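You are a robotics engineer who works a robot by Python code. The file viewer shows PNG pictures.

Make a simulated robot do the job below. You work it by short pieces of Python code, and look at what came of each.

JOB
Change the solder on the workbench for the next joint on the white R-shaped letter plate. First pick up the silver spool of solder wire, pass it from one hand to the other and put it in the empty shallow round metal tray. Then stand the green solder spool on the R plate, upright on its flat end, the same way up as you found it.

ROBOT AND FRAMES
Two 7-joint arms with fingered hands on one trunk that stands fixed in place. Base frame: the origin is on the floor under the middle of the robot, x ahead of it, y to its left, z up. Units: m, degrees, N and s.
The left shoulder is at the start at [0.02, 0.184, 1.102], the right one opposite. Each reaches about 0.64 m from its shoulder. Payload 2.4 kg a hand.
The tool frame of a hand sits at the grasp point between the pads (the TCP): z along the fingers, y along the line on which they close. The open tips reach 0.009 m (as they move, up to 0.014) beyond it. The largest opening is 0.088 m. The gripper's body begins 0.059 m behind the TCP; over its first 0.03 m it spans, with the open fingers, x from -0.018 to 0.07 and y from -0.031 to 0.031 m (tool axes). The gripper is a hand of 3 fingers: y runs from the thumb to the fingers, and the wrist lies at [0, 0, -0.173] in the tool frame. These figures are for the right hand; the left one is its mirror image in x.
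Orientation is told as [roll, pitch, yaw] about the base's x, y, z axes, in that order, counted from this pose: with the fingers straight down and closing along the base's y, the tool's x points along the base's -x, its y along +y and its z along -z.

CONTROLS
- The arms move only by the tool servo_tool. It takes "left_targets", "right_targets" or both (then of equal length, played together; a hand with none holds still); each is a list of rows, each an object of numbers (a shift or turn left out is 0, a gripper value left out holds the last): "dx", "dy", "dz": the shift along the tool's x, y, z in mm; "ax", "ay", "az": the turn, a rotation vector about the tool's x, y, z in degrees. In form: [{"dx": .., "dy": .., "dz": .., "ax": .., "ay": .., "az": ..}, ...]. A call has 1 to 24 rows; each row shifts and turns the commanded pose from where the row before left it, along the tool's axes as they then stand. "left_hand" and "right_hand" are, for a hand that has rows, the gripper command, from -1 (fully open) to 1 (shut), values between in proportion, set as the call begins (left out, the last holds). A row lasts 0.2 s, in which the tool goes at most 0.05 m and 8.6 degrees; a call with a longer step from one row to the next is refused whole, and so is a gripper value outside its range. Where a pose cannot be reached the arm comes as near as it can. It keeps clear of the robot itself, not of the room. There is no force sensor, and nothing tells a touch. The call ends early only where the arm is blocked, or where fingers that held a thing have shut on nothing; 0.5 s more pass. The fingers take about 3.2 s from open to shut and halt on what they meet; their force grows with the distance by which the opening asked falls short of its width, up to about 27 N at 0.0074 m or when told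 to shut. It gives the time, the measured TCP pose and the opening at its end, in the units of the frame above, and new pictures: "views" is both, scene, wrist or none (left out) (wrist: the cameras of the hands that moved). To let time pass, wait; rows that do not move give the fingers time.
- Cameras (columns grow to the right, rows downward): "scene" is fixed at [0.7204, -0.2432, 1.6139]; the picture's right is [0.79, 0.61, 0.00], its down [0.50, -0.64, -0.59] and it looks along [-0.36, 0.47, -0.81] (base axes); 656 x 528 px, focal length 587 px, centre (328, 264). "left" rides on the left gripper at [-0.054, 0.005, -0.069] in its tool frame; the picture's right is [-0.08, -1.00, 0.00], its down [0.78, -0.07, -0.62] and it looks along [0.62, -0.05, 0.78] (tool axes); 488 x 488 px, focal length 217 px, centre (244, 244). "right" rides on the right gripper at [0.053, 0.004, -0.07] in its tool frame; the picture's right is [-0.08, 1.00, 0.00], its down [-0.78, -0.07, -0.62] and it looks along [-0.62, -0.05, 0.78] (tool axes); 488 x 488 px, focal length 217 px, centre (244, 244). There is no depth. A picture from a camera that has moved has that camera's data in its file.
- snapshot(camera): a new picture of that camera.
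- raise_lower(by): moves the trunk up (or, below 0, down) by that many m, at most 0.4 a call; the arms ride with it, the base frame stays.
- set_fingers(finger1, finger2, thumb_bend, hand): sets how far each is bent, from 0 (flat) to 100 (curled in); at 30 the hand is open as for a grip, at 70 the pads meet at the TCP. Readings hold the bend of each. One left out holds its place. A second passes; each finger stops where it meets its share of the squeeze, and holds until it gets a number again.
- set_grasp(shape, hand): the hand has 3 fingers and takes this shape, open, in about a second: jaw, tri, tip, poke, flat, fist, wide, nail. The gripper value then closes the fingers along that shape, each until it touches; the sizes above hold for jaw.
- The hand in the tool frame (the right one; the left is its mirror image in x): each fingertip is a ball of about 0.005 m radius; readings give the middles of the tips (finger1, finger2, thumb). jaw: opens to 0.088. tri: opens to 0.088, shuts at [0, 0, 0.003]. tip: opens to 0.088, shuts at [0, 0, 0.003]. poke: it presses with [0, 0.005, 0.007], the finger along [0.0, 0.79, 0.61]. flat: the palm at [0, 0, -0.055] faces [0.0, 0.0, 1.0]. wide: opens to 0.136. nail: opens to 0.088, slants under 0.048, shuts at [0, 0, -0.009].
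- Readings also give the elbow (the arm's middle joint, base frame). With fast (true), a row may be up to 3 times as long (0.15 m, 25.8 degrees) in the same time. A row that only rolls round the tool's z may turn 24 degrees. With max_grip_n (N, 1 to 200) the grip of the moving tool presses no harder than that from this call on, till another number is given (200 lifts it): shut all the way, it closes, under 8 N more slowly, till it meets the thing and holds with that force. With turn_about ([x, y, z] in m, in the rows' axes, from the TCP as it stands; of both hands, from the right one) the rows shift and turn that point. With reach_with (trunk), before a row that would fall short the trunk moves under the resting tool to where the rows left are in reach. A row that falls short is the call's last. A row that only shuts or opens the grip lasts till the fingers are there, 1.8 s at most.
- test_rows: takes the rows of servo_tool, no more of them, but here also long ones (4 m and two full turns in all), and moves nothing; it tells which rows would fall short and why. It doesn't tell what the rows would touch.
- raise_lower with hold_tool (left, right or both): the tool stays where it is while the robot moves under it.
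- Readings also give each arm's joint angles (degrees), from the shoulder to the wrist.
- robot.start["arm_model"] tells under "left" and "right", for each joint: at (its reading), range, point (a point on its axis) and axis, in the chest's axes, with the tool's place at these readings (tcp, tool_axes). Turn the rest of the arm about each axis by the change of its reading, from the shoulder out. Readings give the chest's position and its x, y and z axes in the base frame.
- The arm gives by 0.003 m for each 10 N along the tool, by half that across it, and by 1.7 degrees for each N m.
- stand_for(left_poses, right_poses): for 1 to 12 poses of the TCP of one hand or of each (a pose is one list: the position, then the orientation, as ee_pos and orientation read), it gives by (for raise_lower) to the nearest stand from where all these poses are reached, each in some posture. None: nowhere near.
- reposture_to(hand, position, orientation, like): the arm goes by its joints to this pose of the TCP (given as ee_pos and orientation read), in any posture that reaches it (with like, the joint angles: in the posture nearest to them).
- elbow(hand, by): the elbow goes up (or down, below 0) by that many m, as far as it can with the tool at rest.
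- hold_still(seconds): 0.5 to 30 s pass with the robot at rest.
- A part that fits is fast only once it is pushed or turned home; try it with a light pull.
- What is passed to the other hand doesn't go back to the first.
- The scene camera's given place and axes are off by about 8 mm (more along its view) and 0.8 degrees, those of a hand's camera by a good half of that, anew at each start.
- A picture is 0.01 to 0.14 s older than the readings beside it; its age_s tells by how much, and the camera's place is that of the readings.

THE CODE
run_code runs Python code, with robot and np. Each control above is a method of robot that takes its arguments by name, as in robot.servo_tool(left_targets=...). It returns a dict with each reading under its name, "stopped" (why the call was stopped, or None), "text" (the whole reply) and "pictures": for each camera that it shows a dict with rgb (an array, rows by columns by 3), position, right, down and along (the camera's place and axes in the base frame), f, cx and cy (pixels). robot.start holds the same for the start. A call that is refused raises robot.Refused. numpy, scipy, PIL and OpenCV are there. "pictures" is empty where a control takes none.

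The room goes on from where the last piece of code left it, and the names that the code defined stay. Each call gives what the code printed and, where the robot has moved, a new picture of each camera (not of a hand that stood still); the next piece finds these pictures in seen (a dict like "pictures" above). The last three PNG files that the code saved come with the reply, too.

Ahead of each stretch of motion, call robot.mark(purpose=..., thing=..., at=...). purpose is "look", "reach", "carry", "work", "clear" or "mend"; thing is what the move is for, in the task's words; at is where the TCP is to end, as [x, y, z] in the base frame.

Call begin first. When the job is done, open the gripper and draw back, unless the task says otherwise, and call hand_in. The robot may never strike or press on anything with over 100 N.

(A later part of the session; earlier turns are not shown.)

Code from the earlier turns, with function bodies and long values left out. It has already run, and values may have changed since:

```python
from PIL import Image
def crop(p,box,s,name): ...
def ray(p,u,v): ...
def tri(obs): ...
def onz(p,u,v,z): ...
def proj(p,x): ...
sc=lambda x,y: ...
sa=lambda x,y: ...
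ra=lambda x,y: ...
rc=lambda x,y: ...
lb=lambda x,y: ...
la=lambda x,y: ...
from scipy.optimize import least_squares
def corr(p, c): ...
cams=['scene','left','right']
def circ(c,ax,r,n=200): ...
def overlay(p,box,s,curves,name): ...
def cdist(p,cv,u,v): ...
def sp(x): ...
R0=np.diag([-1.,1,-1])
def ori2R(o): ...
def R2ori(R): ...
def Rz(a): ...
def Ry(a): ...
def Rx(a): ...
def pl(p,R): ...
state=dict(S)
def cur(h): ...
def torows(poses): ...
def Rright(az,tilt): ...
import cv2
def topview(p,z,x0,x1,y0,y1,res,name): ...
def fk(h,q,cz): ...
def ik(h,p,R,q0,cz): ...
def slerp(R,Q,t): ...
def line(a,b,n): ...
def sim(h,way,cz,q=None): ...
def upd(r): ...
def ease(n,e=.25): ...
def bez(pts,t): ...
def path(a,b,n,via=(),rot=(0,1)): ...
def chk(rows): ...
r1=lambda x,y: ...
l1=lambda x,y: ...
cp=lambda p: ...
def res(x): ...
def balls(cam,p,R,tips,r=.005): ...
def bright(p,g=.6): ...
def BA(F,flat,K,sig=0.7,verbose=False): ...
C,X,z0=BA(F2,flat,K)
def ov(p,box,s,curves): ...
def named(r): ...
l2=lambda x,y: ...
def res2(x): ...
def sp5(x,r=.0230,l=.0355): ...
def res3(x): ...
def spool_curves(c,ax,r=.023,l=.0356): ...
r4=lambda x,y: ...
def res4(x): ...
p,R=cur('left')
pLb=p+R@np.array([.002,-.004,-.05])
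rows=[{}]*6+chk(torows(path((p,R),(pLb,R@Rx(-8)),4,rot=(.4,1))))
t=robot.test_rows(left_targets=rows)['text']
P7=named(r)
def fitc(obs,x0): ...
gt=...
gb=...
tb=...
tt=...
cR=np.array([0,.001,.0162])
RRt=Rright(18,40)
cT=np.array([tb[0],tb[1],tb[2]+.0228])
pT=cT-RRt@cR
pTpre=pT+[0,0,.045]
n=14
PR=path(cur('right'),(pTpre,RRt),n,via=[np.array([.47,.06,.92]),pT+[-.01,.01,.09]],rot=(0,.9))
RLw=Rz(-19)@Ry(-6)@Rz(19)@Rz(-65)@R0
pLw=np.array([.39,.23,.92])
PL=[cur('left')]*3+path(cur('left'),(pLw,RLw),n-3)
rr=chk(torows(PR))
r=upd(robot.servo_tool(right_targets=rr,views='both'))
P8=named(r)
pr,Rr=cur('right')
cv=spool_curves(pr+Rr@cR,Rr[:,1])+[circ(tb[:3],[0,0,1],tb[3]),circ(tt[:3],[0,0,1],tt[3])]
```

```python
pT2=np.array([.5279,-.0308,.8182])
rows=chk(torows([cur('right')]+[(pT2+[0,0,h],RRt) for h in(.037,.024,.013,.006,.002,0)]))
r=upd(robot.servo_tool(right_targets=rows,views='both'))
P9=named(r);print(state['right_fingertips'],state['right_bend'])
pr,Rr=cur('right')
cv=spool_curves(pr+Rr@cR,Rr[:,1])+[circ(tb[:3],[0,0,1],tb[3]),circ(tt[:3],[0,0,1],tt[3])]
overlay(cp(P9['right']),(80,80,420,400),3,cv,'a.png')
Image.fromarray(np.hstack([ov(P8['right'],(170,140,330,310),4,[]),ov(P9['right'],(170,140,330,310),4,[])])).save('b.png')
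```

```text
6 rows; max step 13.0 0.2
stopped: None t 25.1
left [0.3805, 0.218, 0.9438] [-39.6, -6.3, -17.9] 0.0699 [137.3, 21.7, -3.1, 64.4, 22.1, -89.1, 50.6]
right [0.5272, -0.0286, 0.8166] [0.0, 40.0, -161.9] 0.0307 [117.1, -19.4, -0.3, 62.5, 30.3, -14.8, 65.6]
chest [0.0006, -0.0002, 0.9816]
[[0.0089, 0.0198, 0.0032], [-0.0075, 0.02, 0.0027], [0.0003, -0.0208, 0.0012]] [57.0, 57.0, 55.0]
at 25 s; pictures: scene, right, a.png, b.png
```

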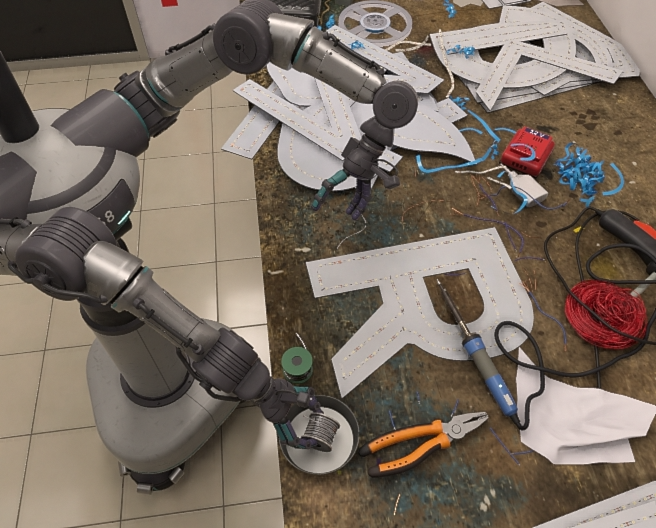

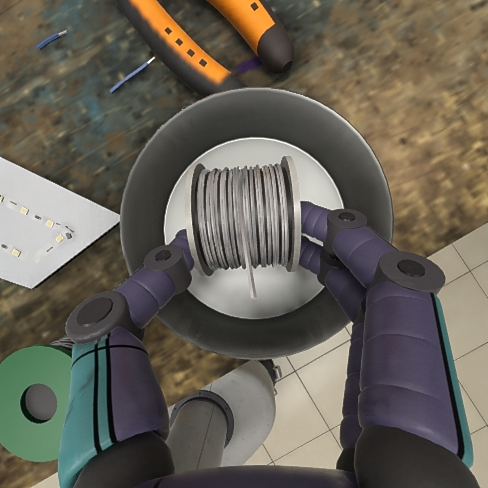

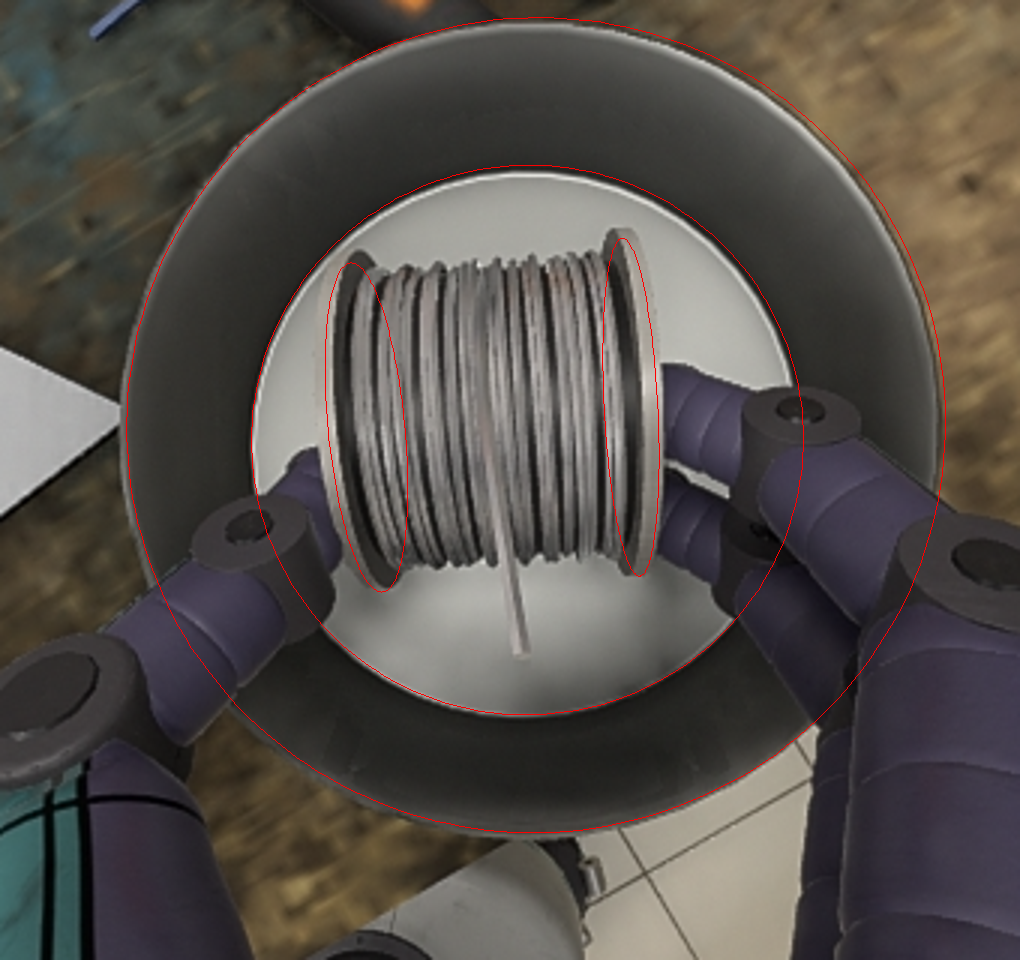

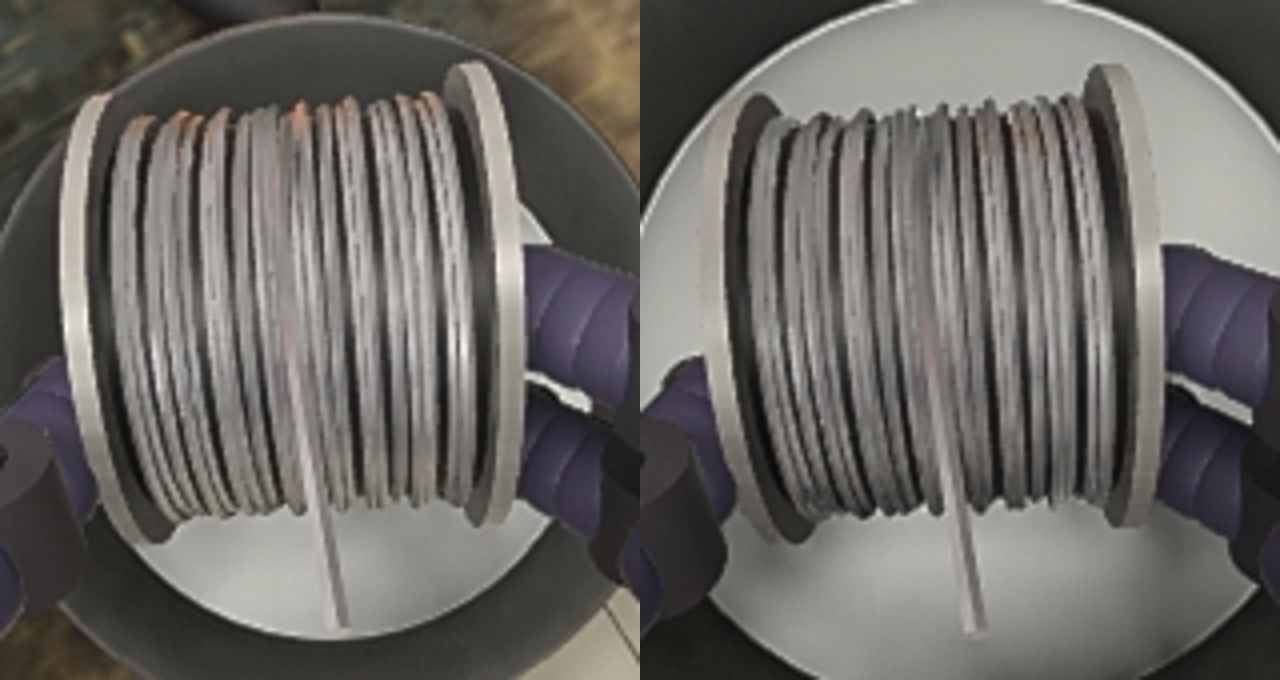

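```python
pr,Rr=cur('right')
pPark=np.array([.44,-.16,.92]);RPark=Rright(5,40)
PR=path((pr,Rr),(pPark,RPark),10,via=[pr-Rr[:,2]*.05+[0,0,.015],pr-Rr[:,2]*.10+[0,0,.02]],rot=(.35,1))
rows=[{}]*5+chk(torows(PR))
t=robot.test_rows(right_targets=rows)['text'];print(t)
assert 'every row is in reach' in t
robot.mark(purpose='clear',thing='silver spool of solder wire, in the tray',at=pPark.tolist())
r=upd(robot.servo_tool(right_targets=rows,right_hand=-.25,views='both'))
P10=named(r)
crop(P10['scene'],(250,320,390,490),6,'a.png')
pGr=np.array([.445,.0365,.799])
for yaw,tl,ta in[(-70,0,0),(-70,10,-70),(-70,6,-19),(-90,6,-30),(-20,12,-20),(-55,12,-55)]:
    Rg=Rz(ta)@Ry(-tl)@Rz(-ta)@Rz(yaw)@R0
    way=[cur('left'),(pGr+[0,0,.06],Rg),(pGr,Rg),(pGr+[-.005,.02,.05],Rg),(np.array([.428,.26,.84]),Rz(25)@Rg),(np.array([.428,.26,.80]),Rz(25)@Rg)]
    print(yaw,tl,ta,robot.test_rows(left_targets=torows(way))['text'][:300]);sim('left',way,.982)
```

```text
10 rows; max step 25.3 2.5
every row is in reach
right fingertips at the last pose, as now bent (base frame): [[0.451, -0.181, 0.923], [0.439, -0.182, 0.913], [0.441, -0.141, 0.919]]
stopped: None t 29.9
left [0.3804, 0.218, 0.9438] [-39.6, -6.3, -17.9] 0.0699 [137.3, 21.7, -3.1, 64.4, 22.1, -89.1, 50.6]
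right [0.4415, -0.1614, 0.9201] [-0.1, 40.0, -175.0] 0.0539 [153.4, -3.0, 0.5, 106.1, 30.0, -8.3, 59.4]
chest [0.0006, -0.0002, 0.9816]
-70 0 0 every row is in reach
left fingertips at the last pose, as now bent (base frame): [[0.461, 0.281, 0.798], [0.45, 0.293, 0.799], [0.398, 0.23, 0.799]]
left [0.445 0.036 0.859] [116. -19.   3.  37.   5. -77.  37.] err 0.1 elbow [0.2348 0.1051 1.0561] wrist [0.4448 0.0366 1.0321]
left [0.445 0.036 0.799] [109. -20.   2.  40.   4. -68.  38.] err 0.0 elbow [0.2412 0.1033 1.0309] wrist [0.4449 0.0365 0.9721]
left [0.44  0.056 0.849] [120. -17.   4.  49.   5. -70.  35.] err 0.0 elbow [0.2312 0.1137 1.073 ] wrist [0.4399 0.0565 1.0221]
left [0.428 0.26  0.84 ] [126.   7.  -9.  65.   4. -60.  32.] err 0.0 elbow [0.2277 0.2159 1.0992] wrist [0.4279 0.26   1.0131]
left [0.428 0.26  0.8  ] [120.   7.  -9.  66.   5. -55.  32.] err 0.0 elbow [0.2374 0.2175 1.0795] wrist [0.4279 0.26   0.9731]
-70 10 -70 every row is in reach
left fingertips at the last pose, as now bent (base frame): [[0.461, 0.281, 0.799], [0.45, 0.292, 0.798], [0.398, 0.229, 0.799]]
left [0.445 0.036 0.859] [123. -14.   8.  54.   9. -63.  32.] err 0.0 elbow [0.2281 0.1239 1.0866] wrist [0.4346 0.0648 1.0295]
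left [0.445 0.036 0.799] [116. -14.   8.  55.   9. -54.  31.] err 0.0 elbow [0.2394 0.1222 1.0588] wrist [0.4346 0.0648 0.9695]
left [0.44  0.056 0.849] [125. -11.   8.  61.   9. -58.  29.] err 0.0 elbow [0.2267 0.135  1.0949] wrist [0.4296 0.0848 1.0195]
left [0.428 0.26  0.84 ] [130.  12.  -7.  74.   8. -51.  26.] err 0.0 elbow [0.2144 0.2379 1.1133] wrist [0.4067 0.2812 1.0105]
left [0.428 0.26  0.8  ] [125.  13.  -6.  74.   9. -45.  25.] err 0.0 elbow [0.2256 0.2413 1.0931] wrist [0.4067 0.2812 0.9705]
-70 6 -19 every row is in reach
left fingertips at the last pose, as now bent (base frame): [[0.461, 0.281, 0.802], [0.45, 0.293, 0.802], [0.399, 0.23, 0.796]]
left [0.445 0.036 0.859] [124. -19.   6.  53.   6. -63.  36.] err 0.0 elbow [0.222  0.1058 1.0865] wrist [0.4278 0.0424 1.0311]
left [0.445 0.036 0.799] [116. -19.   4.  55.   6. -54.  36.] err 0.0 elbow [0.2329 0.1031 1.0592] wrist [0.4278 0.0424 0.9711]
left [0.44  0.056 0.849] [126. -16.   6.  61.   6. -58.  34.] err 0.0 elbow [0.2203 0.1154 1.0961] wrist [0.4228 0.0624 1.0211]
left [0.428 0.26  0.84 ] [130.   6. -10.  74.   5. -50.  31.] err 0.0 elbow [0.2179 0.2148 1.1154] wrist [0.4099 0.2581 1.0121]
left [0.428 0.26  0.8  ] [125.   7.  -9.  75.   5. -44.  31.] err 0.0 elbow [0.2296 0.217  1.0955] wrist [0.4099 0.2581 0.9721]
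-90 6 -30 every row is in reach
left fingertips at the last pose, as now bent (base frame): [[0.467, 0.268, 0.802], [0.46, 0.283, 0.802], [0.39, 0.241, 0.795]]
left [0.445 0.036 0.859] [123. -16.  10.  53.   2. -63.  18.] err 0.0 elbow [0.2252 0.1144 1.0864] wrist [0.4293 0.0456 1.0311]
left [0.445 0.036 0.799] [116. -17.   8.  55.   1. -54.  18.] err 0.0 elbow [0.2361 0.1118 1.059 ] wrist [0.4293 0.0456 0.9711]
left [0.44  0.056 0.849] [125. -13.  10.  61.   1. -58.  16.] err 0.0 elbow [0.2236 0.1252 1.0959] wrist [0.4243 0.0656 1.0211]
left [0.428 0.26  0.84 ] [130.  10.  -6.  74.   0. -50.  14.] err 0.0 elbow [0.2159 0.2267 1.115 ] wrist [0.4099 0.2616 1.0121]
left [0.428 0.26  0.8  ] [125.  10.  -5.  75.   0. -44.  13.] err 0.0 elbow [0.2276 0.2287 1.0951] wrist [0.4099 0.2616 0.9721]
-20 12 -20 every row is in reach
left fingertips at the last pose, as now bent (base frame): [[0.432, 0.299, 0.8], [0.416, 0.298, 0.797], [0.431, 0.218, 0.799]]
left [0.445 0.036 0.859] [130. -21.   2.  65.  15. -51.  81.] err 0.0 elbow [0.2081 0.0977 1.1046] wrist [0.4111 0.0488 1.0283]
left [0.445 0.036 0.799] [122. -21.   3.  66.  13. -42.  82.] err 0.0 elbow [0.2234 0.0975 1.0769] wrist [0.4111 0.0487 0.9683]
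left [0.44  0.056 0.849] [131. -18.   4.  71.  13. -47.  79.] err 0.0 elbow [0.2088 0.1105 1.1117] wrist [0.4061 0.0687 1.0183]
left [0.428 0.26  0.84 ] [133.   4. -12.  83.  12. -40.  76.] err 0.0 elbow [0.2105 0.2068 1.1273] wrist [0.3921 0.2568 1.0093]
left [0.428 0.26  0.8  ] [128.   5. -11.  83.  12. -33.  75.] err 0.0 elbow [0.2238 0.2107 1.1071] wrist [0.3921 0.2568 0.9693]
-55 12 -55 every row is in reach
left fingertips at the last pose, as now bent (base frame): [[0.455, 0.289, 0.8], [0.441, 0.297, 0.797], [0.407, 0.223, 0.799]]
left [0.445 0.036 0.859] [127. -15.   6.  60.  14. -56.  44.] err 0.0 elbow [0.2201 0.1189 1.0986] wrist [0.4243 0.066  1.0283]
left [0.445 0.036 0.799] [119. -16.   5.  62.  14. -47.  43.] err 0.0 elbow [0.2335 0.1171 1.0703] wrist [0.4243 0.066  0.9683]
left [0.44  0.056 0.849] [128. -12.   6.  67.  14. -52.  41.] err 0.0 elbow [0.2194 0.1299 1.1052] wrist [0.4193 0.086  1.0183]
left [0.428 0.26  0.84 ] [132.  10. -10.  79.  13. -45.  38.] err 0.0 elbow [0.2107 0.2302 1.1213] wrist [0.3967 0.278  1.0093]
left [0.428 0.26  0.8  ] [127.  11.  -8.  79.  13. -39.  36.] err 0.0 elbow [0.223  0.2346 1.101 ] wrist [0.3968 0.278  0.9693]
at 30 s; pictures: scene, right, a.png
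```

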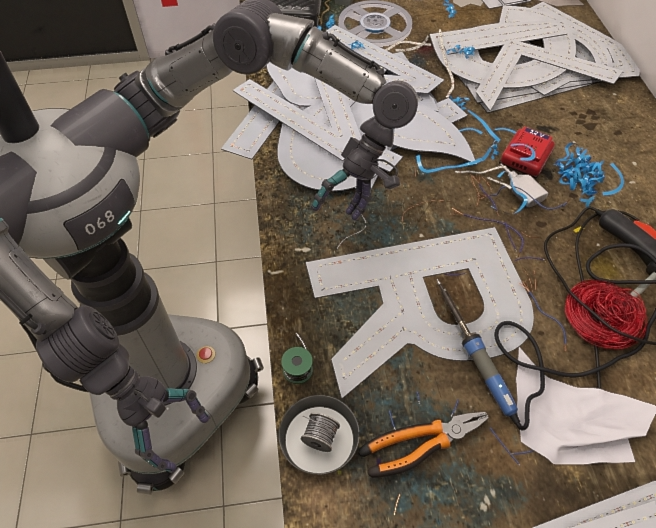

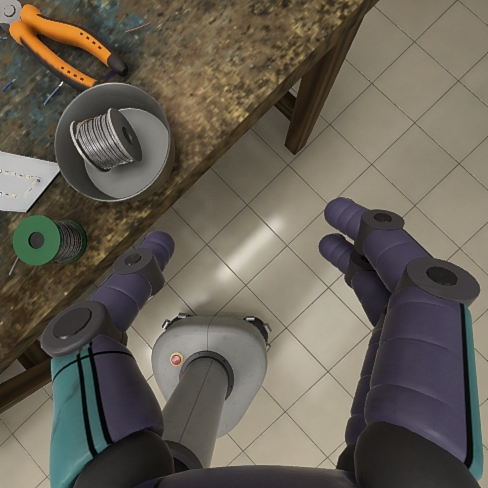

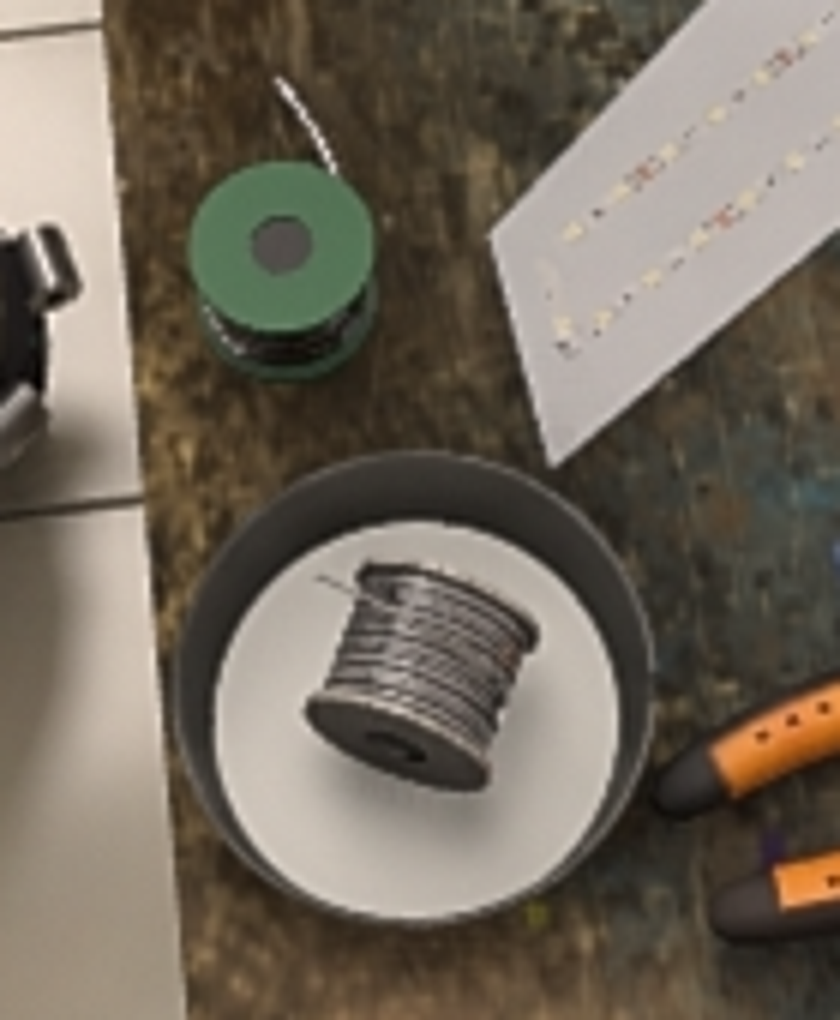

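```python
pGr=np.array([.445,.0365,.802]);Rg=Rz(-78)@R0
PL=path(cur('left'),(pGr+[0,0,.055],Rg),12,via=[pGr+[-.005,.015,.12]],rot=(0,.97))
rows=chk(torows(PL))
t=robot.test_rows(left_targets=rows+[dict(dz=28)]*2)['text'];print(t)
assert 'every row is in reach' in t
robot.mark(purpose='reach',thing='green solder spool',at=pGr.tolist())
r=upd(robot.servo_tool(left_targets=rows,views='both'))
P11=named(r)
cv=[circ(gt[:3],[0,0,1],gt[3]),circ(gb[:3],[0,0,1],gb[3]),X['gtail']]
overlay(cp(P11['left']),(150,90,350,280),5,cv,'a.png')
```

```text
12 rows; max step 22.4 7.2
every row is in reach
left fingertips at the last pose, as now bent (base frame): [[0.485, 0.036, 0.799], [0.482, 0.052, 0.8], [0.404, 0.027, 0.8]]
stopped: None t 32.7
left [0.4451, 0.0356, 0.8594] [0.2, -0.1, -78.1] 0.0699 [116.3, -18.5, 5.4, 38.3, 3.2, -76.4, 30.2]
right [0.4416, -0.1612, 0.92] [-0.1, 40.0, -175.0] 0.0539 [153.4, -3.0, 0.5, 106.0, 30.0, -8.4, 59.4]
chest [0.0007, -0.0003, 0.9816]
at 33 s; pictures: scene, left, a.png
```

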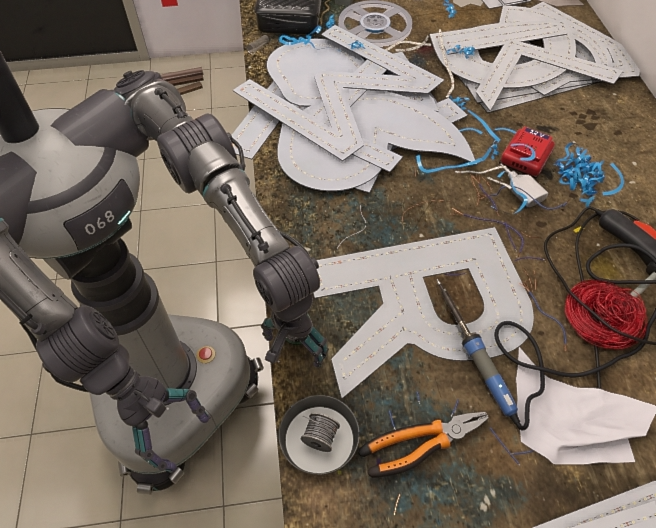

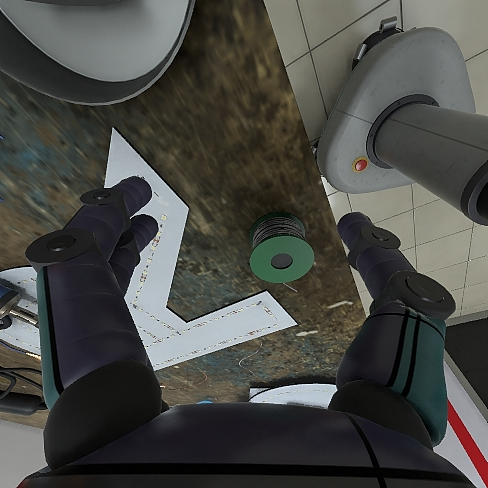

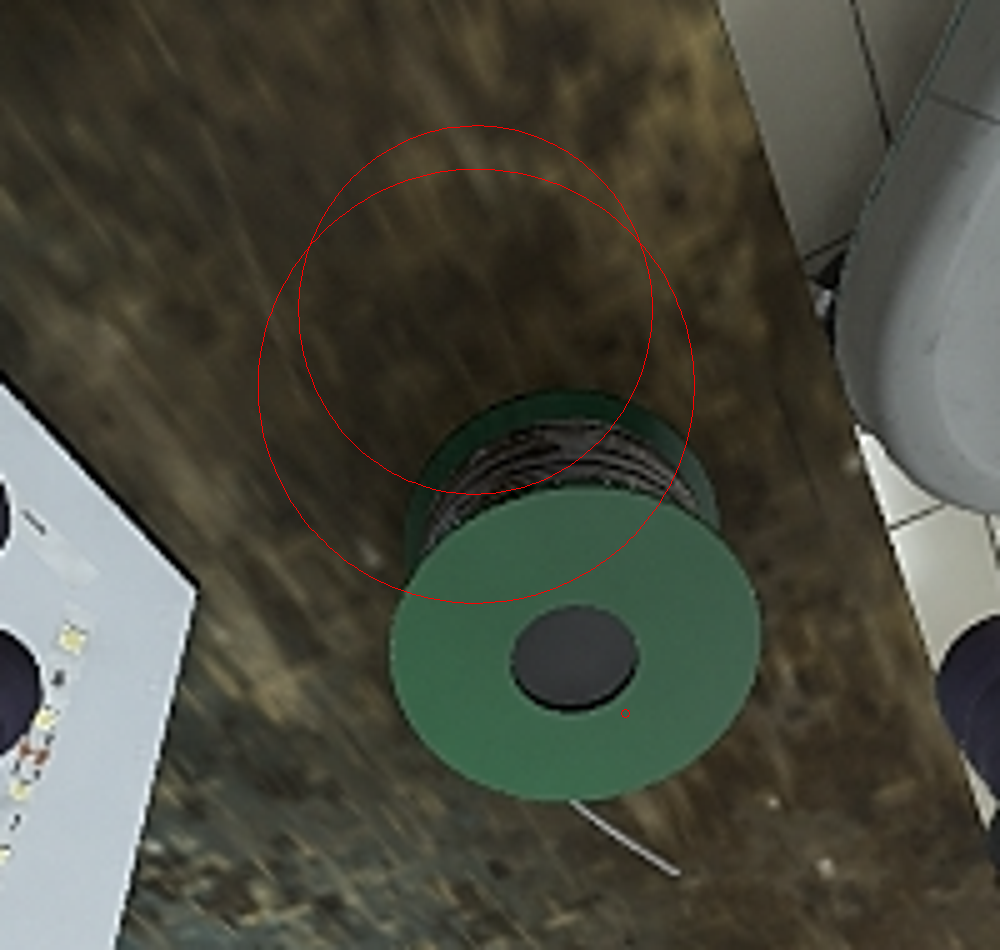

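```python
def snap(c):
    p=robot.snapshot(camera=c)['pictures'][c];p['name']=c;return p
P12={c:snap(c) for c in cams}
L=cp(P11['left']);l11=lambda x,y:(P11['left'],150+x/5,90+y/5)
print([proj(L,X[k]) for k in('c1','c2','c5','c6')])
print(onz(L,*l11(575,657)[1:],.812))
g=onz(L,*l11(575,657)[1:],.812)
cv=[circ(g,[0,0,1],.023),circ(g-[0,0,.031],[0,0,1],.023)]+[X[k] for k in('c1','c2','c5','c6')]
overlay(cp(P12['left']),(90,110,350,340),4,cv,'a.png')
overlay(cp(P12['right']),(0,70,200,320),4,cv,'b.png')
overlay(cp(P12['scene']),(240,280,390,430),6,cv,'c.png')
```

```text
[array([297.8885, 321.452 ]), array([266.7847, 287.8411]), array([187.887 , 203.4443]), array([110.3   , 119.9256])]
[0.4242 0.062  0.812 ]
at 33 s; pictures: a.png, b.png, c.png
```

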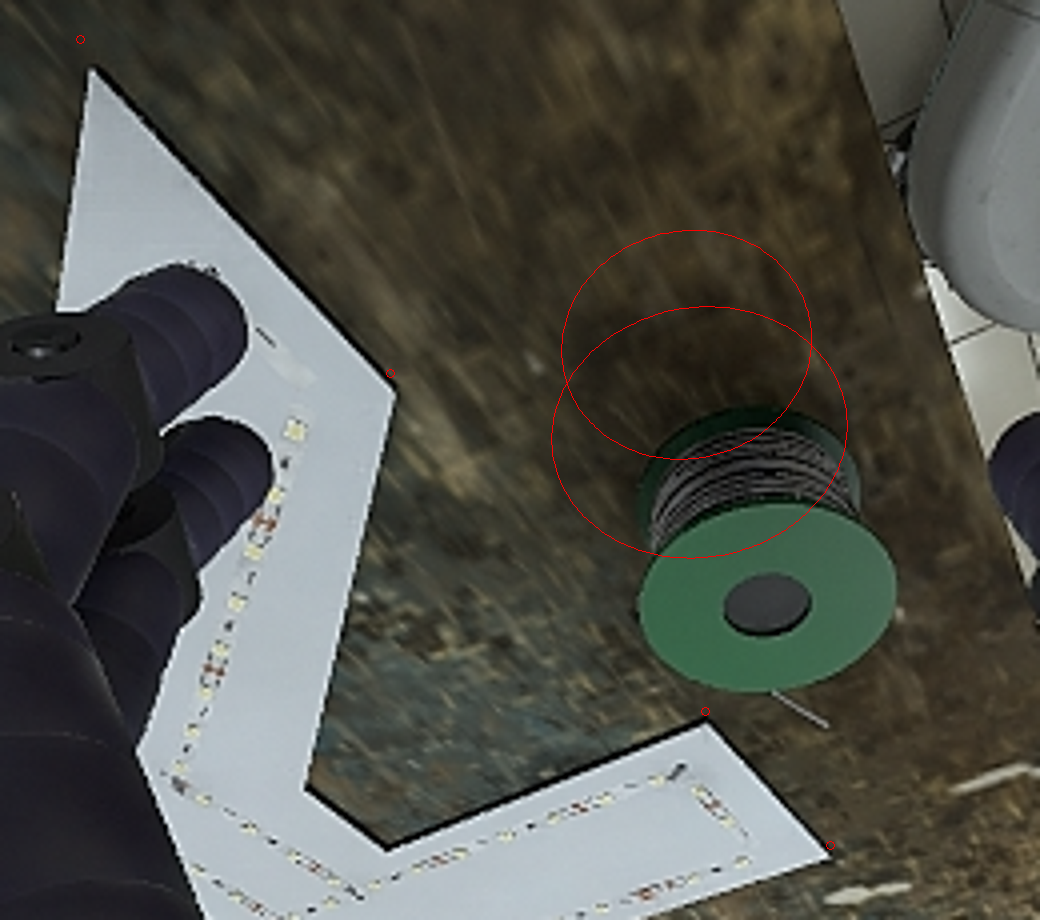

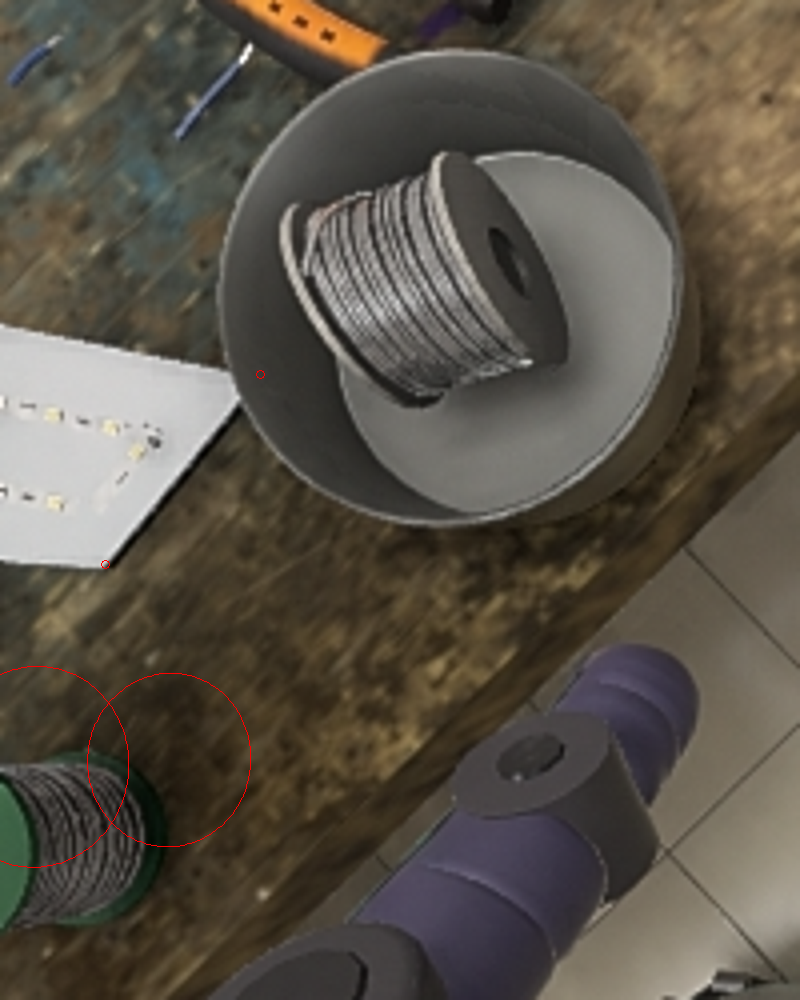

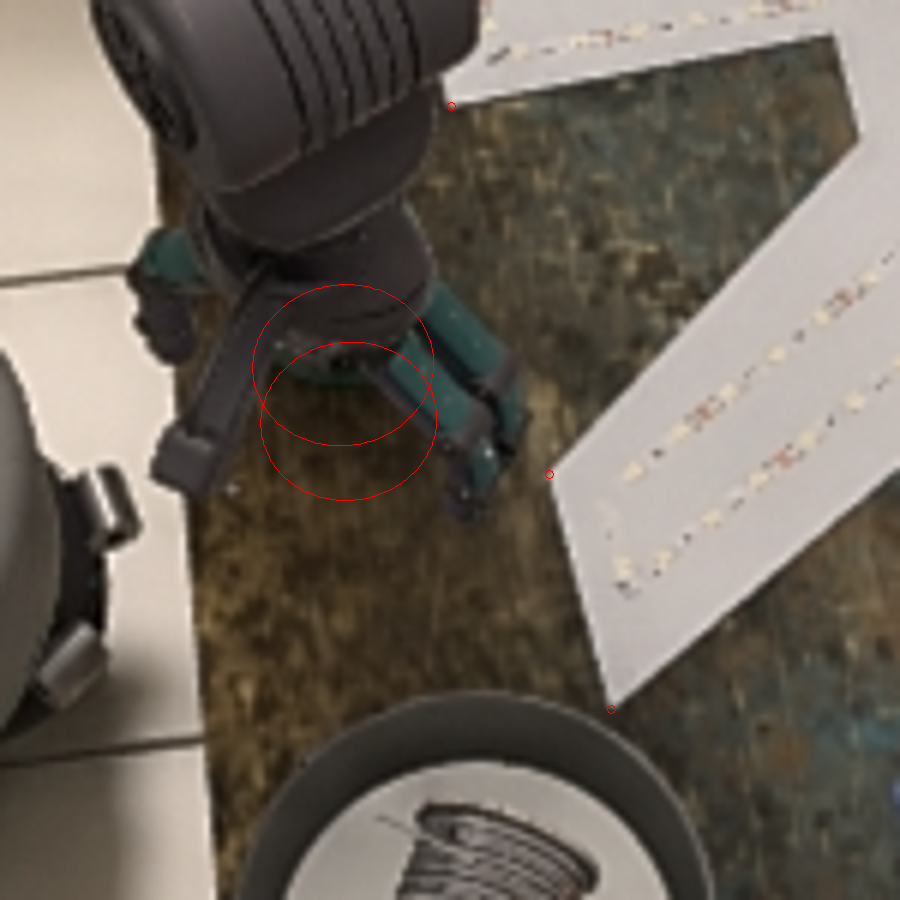

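```python
P13={c:snap(c) for c in cams}
def gmask(p):
    a=p['rgb'].astype(int);m=(a[...,1]-a[...,0]>14)&(a[...,1]-a[...,2]>10)&(a[...,1]>75)
    m=cv2.morphologyEx(m.astype(np.uint8),cv2.MORPH_OPEN,np.ones((3,3),np.uint8))
    cs,_=cv2.findContours(m,cv2.RETR_EXTERNAL,cv2.CHAIN_APPROX_NONE);c=max(cs,key=cv2.contourArea);return c[:,0]+.5
for q in(P11,P12,P13): print(cv2.fitEllipse(gmask(q['left']).astype(np.float32)))
p,R=cur('left')
for q in(P11,P12,P13): print(R.T@(q['left']['position']-p),R.T@q['left']['along'],R.T@q['left']['right'])
l12=lambda x,y:(P12['left'],90+x/4,110+y/4)
g1=fitc([l12(640,612),l12(897,588),l12(785,503),l12(752,692),l12(690,530),l12(860,655)],[.41,.08,.812,.023])
L=cp(P12['left'])
for z in(.809,.812,.815):
    Q=np.array([onz(L,*uv,z) for uv in gmask(P12['left'])]);s=least_squares(lambda x:np.linalg.norm(Q[:,:2]-x[:2],axis=1)-x[2],[.41,.08,.023],loss='soft_l1',f_scale=.0005);print(z,s.x)
print('tail',onz(L,*l12(828,727)[1:],.799))
for k,q in dict(c6=(91,68),c5=(396,398),c2=(706,722),c1=(831,858),c4=(304,791),c3=(388,853)).items(): print(k,onz(L,*l12(*q)[1:],.7824)-X[k])
```

```text
((265.0675964355469, 219.02610778808594), (61.40131378173828, 73.57098388671875), 80.94816589355469)
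((282.0277099609375, 259.60797119140625), (45.582740783691406, 63.826904296875), 81.38125610351562)
((282.0277099609375, 259.60797119140625), (45.582740783691406, 63.826904296875), 81.38125610351562)
[-0.0537  0.0036 -0.0689] [ 0.6194 -0.0535  0.7833] [-0.0853 -0.9964 -0.0005]
[-0.0537  0.0035 -0.0691] [ 0.6191 -0.0541  0.7835] [-0.0859 -0.9963 -0.0008]
[-0.0537  0.0035 -0.0691] [ 0.6191 -0.0541  0.7835] [-0.0859 -0.9963 -0.0008]
[0.0849 0.6159 0.1772 0.1504] 0.14531792338044727
0.809 [0.3989 0.0934 0.0234]
0.812 [0.4004 0.0909 0.0228]
0.815 [0.4019 0.0884 0.0222]
tail [0.3657 0.1325 0.799 ]
c6 [-0.0011  0.0035 -0.0001]
c5 [-0.0017  0.0048  0.0001]
c2 [-0.0015  0.004   0.    ]
c1 [-0.003   0.0058  0.0002]
c4 [-0.0008  0.0046 -0.0002]
c3 [-0.0011  0.0052 -0.    ]
at 33 s; pictures: none, as the robot has not moved
```

```python
pGr=np.array([.4005,.0905,.802])
robot.mark(purpose='reach',thing='green solder spool',at=pGr.tolist())
rows=chk(torows(path(cur('left'),(pGr+[0,0,.036],Rg),5,via=[pGr+[0,0,.058]])))
r=upd(robot.servo_tool(left_targets=rows,views='both'))
P14=named(r)
def gfit(pic,zs=(.809,.812,.815)):
    L=cp(pic);out=[]
    for z in zs:
        Q=np.array([onz(L,*uv,z) for uv in gmask(pic)]);s=least_squares(lambda x:np.linalg.norm(Q[:,:2]-x[:2],axis=1)-x[2],[*Q[:,:2].mean(0),.023],loss='soft_l1',f_scale=.0003);print(z,s.x);out.append(s.x)
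    return out
g=gfit(P14['left'])[1];gfit(snap('left'))
overlay(cp(P14['left']),(140,90,350,290),4,[circ([g[0],g[1],.812],[0,0,1],.023),circ([g[0],g[1],.781],[0,0,1],.023)],'a.png')
```

```text
5 rows; max step 19.4 0.1
stopped: None t 34.4
left [0.3995, 0.0895, 0.8389] [-0.3, 0.0, -77.9] 0.0699 [132.1, -10.1, 9.9, 77.2, -0.7, -54.3, 26.5]
right [0.4415, -0.1611, 0.9201] [-0.1, 40.0, -175.0] 0.0539 [153.3, -3.0, 0.6, 106.1, 30.0, -8.2, 59.4]
chest [0.0005, -0.0007, 0.9812]
0.809 [0.4008 0.0906 0.0235]
0.812 [0.4012 0.0893 0.0228]
0.815 [0.4016 0.088  0.022 ]
0.809 [0.4008 0.0905 0.0236]
0.812 [0.4012 0.0892 0.0229]
0.815 [0.4016 0.0879 0.0222]
at 34 s; pictures: scene, left, a.png
```

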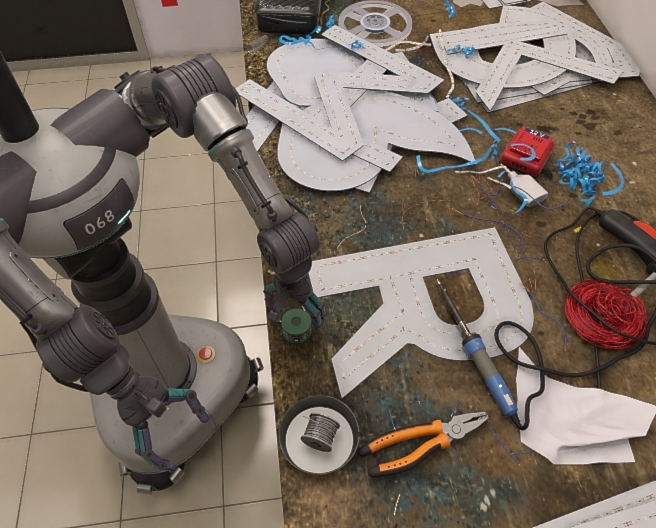

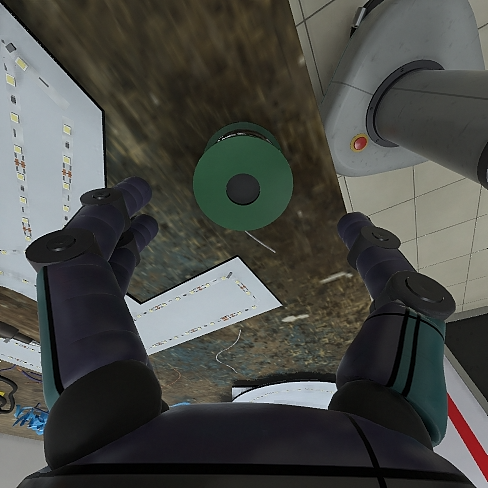

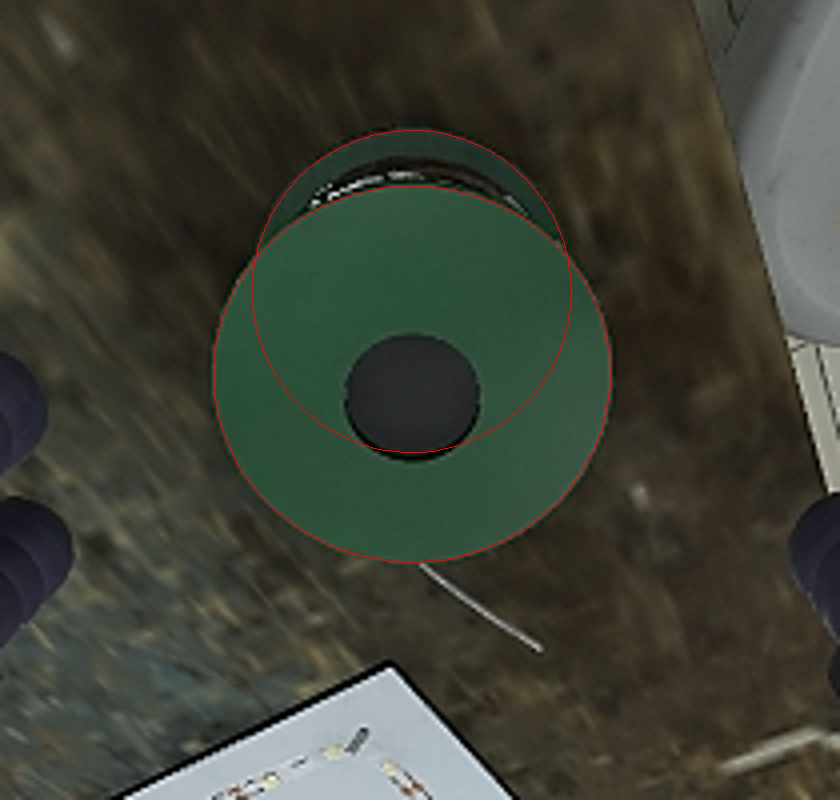

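```python
pGr=np.array([.4013,.0893,.8015])
rows=chk(torows(path(cur('left'),(pGr,Rg),3)))
r=upd(robot.servo_tool(left_targets=rows,views='wrist'))
P15=named(r);g=gfit(P15['left'])[1]
off=g[:2]-cur('left')[0][:2];print(off)
if np.linalg.norm(off)<.004:
    r=upd(robot.servo_tool(left_targets=[{}]*7,left_hand=1,max_grip_n=16,views='both'))
    P16=named(r);print(state['left_fingertips'],state['left_bend']);gfit(P16['left'])
    crop(bright(P16['left'],.8),(100,100,420,360),3,'a.png')
    crop(bright(snap('right'),.8),(0,200,130,370),6,'b.png')
```

```text
3 rows; max step 14.2 0.1
stopped: None t 35.3
left [0.4016, 0.0892, 0.7997] [-0.3, 0.0, -77.9] 0.0699 [126.1, -10.8, 8.9, 76.4, -1.1, -49.1, 26.6]
right [0.4415, -0.1612, 0.92] [-0.1, 40.0, -175.0] 0.0539 [153.3, -3.0, 0.6, 106.1, 30.0, -8.2, 59.4]
chest [0.0006, -0.0007, 0.9812]
0.809 [0.3972 0.096  0.0204]
0.812 [0.3982 0.0936 0.0194]
0.815 [0.3992 0.0913 0.0184]
[-0.0034  0.0044]
at 35 s; pictures: scene, left
```

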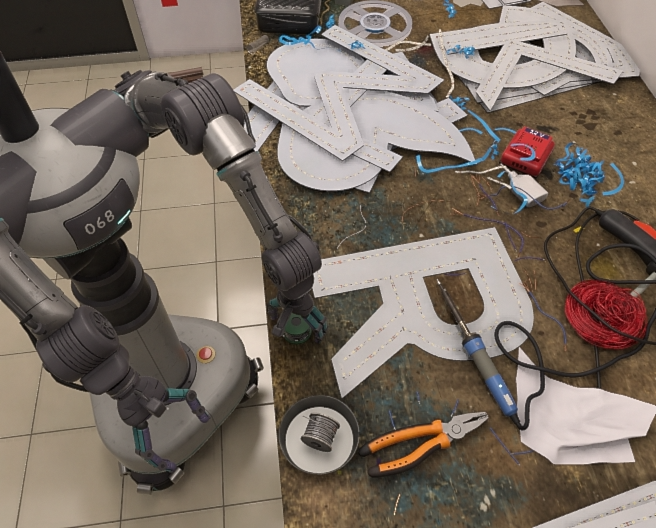

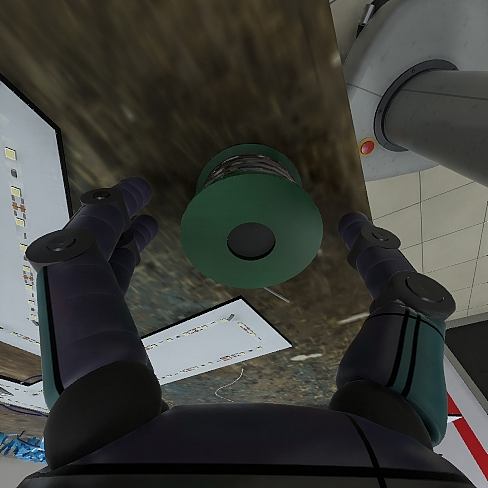

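```python
L=cp(P15['left'])
Q=np.array([onz(L,*uv,.8115) for uv in[(180.5,228),(323,229),(252,173),(252,289),(198,193),(303,270)]])
s=least_squares(lambda x:np.linalg.norm(Q[:,:2]-x[:2],axis=1)-x[2],[.4,.09,.023]);print(s.x,s.fun)
overlay(bright(L,.75),(140,120,360,320),4,[circ([.4016,.0892,.8115],[0,0,1],.023),circ([.4016,.0892,.781],[0,0,1],.023)],'a.png')
```

```text
[0.4003 0.0922 0.0238] [-0.0002 -0.0001  0.0001  0.0002  0.0001 -0.0001]
at 35 s; pictures: a.png
```

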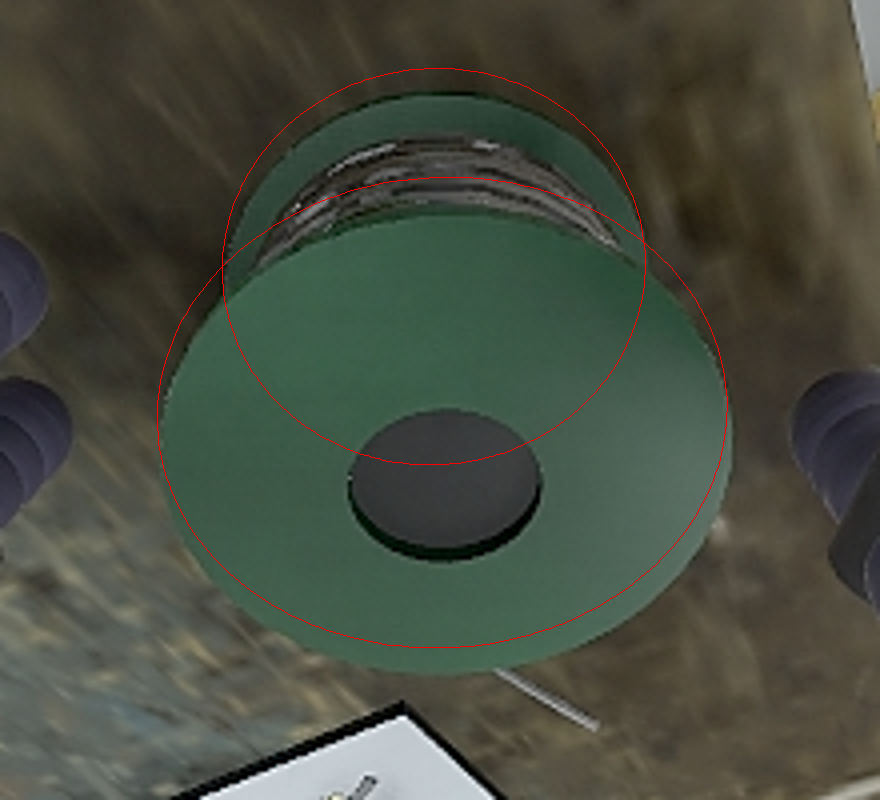

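```python
r=upd(robot.servo_tool(left_targets=[dict(dx=1.2)]+[{}]*6,left_hand=1,max_grip_n=16,views='both'))
P16=named(r);print(state['left_fingertips'],state['left_bend'])
crop(bright(P16['left'],.75),(100,100,420,360),3,'a.png')
crop(bright(snap('right'),.8),(0,200,130,370),6,'b.png')
pGrasp,RGrasp=cur('left')
# middle line of the R's stem
u=X['c7']-X['c1'];u/=np.linalg.norm(u);w=X['c2']-X['c1'];w-=u*(u@w);print('stem width',np.linalg.norm(w))
pPl=X['c1']+w/2+u*.105;print(pPl)
```

```text
stopped: None t 37.2
left [0.4022, 0.0913, 0.8009] [-0.3, 0.0, -77.9] 0.0353 [126.2, -10.5, 8.8, 76.8, -1.1, -48.9, 26.3]
right [0.4415, -0.1612, 0.92] [-0.1, 40.0, -175.0] 0.0539 [153.3, -3.0, 0.6, 106.1, 30.0, -8.2, 59.4]
chest [0.0006, -0.0007, 0.9812]
[[-0.008, 0.0219, 0.0037], [0.0084, 0.0197, 0.0033], [-0.0001, -0.026, 0.0034]] [55.0, 56.0, 52.0]
stem width 0.07376290509787467
[0.4248 0.2574 0.7824]
at 37 s; pictures: scene, left, a.png, b.png
```

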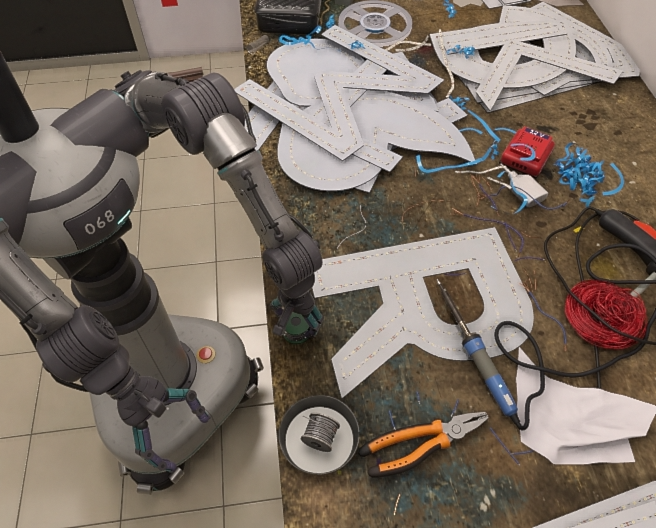

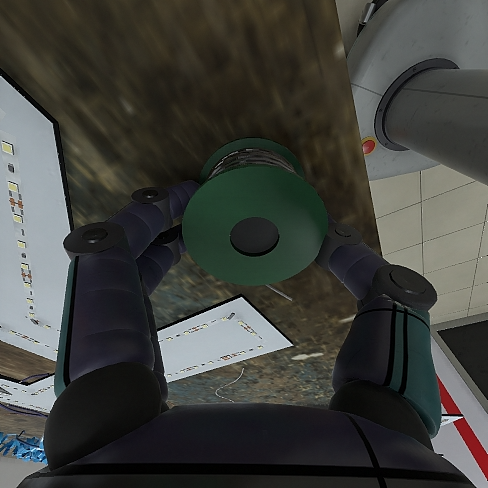

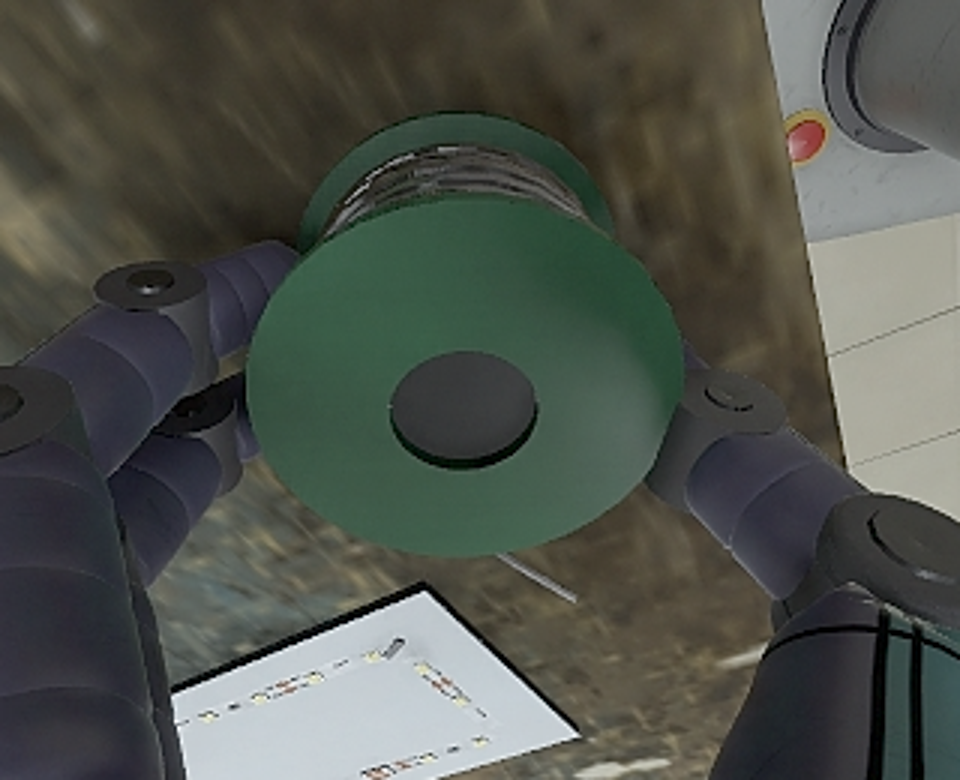

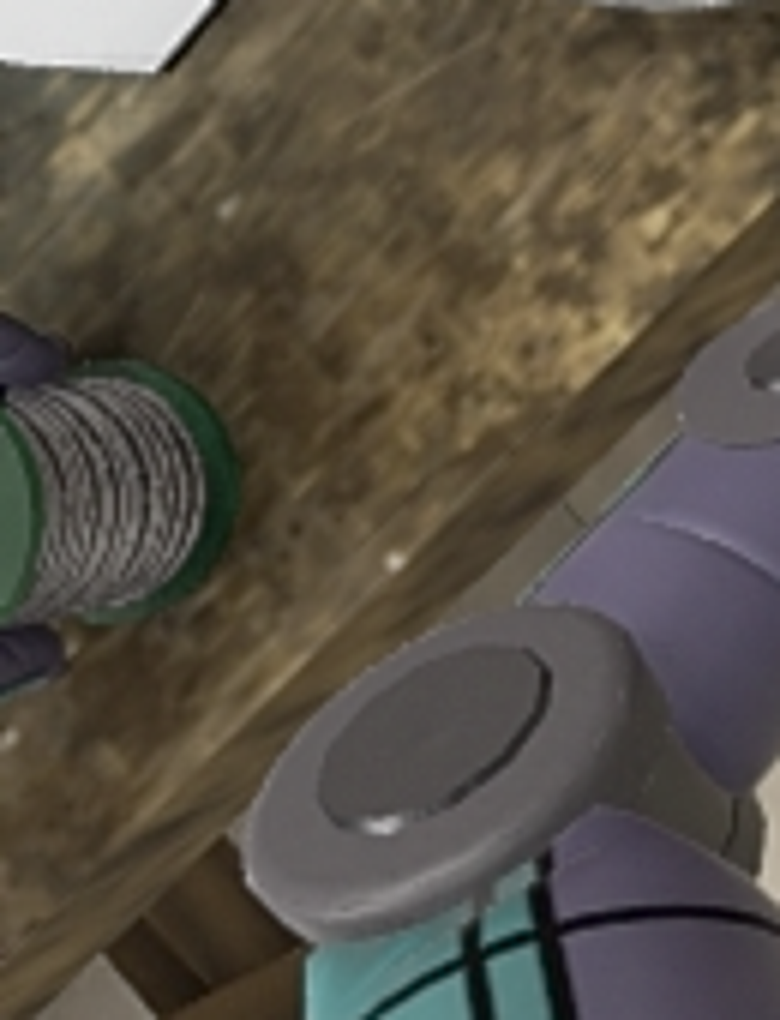

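```python
RPl=Rz(66)@RGrasp
pP=np.array([pPl[0],pPl[1]+.002,pGrasp[2]+.002])
PL=path(cur('left'),(pP+[0,0,.022],RPl),13,via=[pGrasp+[0,0,.08],pP+[0,-.01,.085]],rot=(.08,.92))
rows=chk(torows(PL))
t=robot.test_rows(left_targets=rows+[dict(dz=24)])['text'];print(t)
assert 'every row is in reach' in t
robot.mark(purpose='carry',thing='green solder spool, onto the R plate',at=pP.tolist())
r=upd(robot.servo_tool(left_targets=rows,views='both'))
P17=named(r);print(state['left_fingertips'],state['left_bend'])
Image.fromarray(np.hstack([ov(bright(P16['left'],.75),(170,120,340,310),4,[]),ov(bright(P17['left'],.75),(170,120,340,310),4,[])])).save('b.png')
p,R=cur('left')
overlay(cp(P17['left']),(0,0,488,400),2,[circ([p[0],p[1],.7824],[0,0,1],.023),np.linspace(X['c1']+u*.02,X['c1']+u*.2,10),np.linspace(X['c2'],X['c3'],10)],'a.png')
```

```text
13 rows; max step 20.8 7.4
every row is in reach
left fingertips at the last pose, as now bent (base frame): [[0.437, 0.279, 0.797], [0.421, 0.28, 0.797], [0.419, 0.234, 0.798]]
stopped: None t 40.1
left [0.4242, 0.2589, 0.8248] [0.1, -0.3, -11.9] 0.0319 [124.7, 3.5, -13.9, 68.6, 11.3, -56.7, 61.0]
right [0.4417, -0.1611, 0.92] [-0.1, 40.0, -175.0] 0.0539 [153.3, -3.0, 0.6, 106.1, 30.0, -8.2, 59.4]
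chest [0.0007, -0.0006, 0.9812]
[[-0.0084, 0.0202, 0.0033], [0.0082, 0.019, 0.0034], [0.0005, -0.0232, 0.0024]] [56.0, 58.0, 53.0]
at 40 s; pictures: scene, left, b.png, a.png
```

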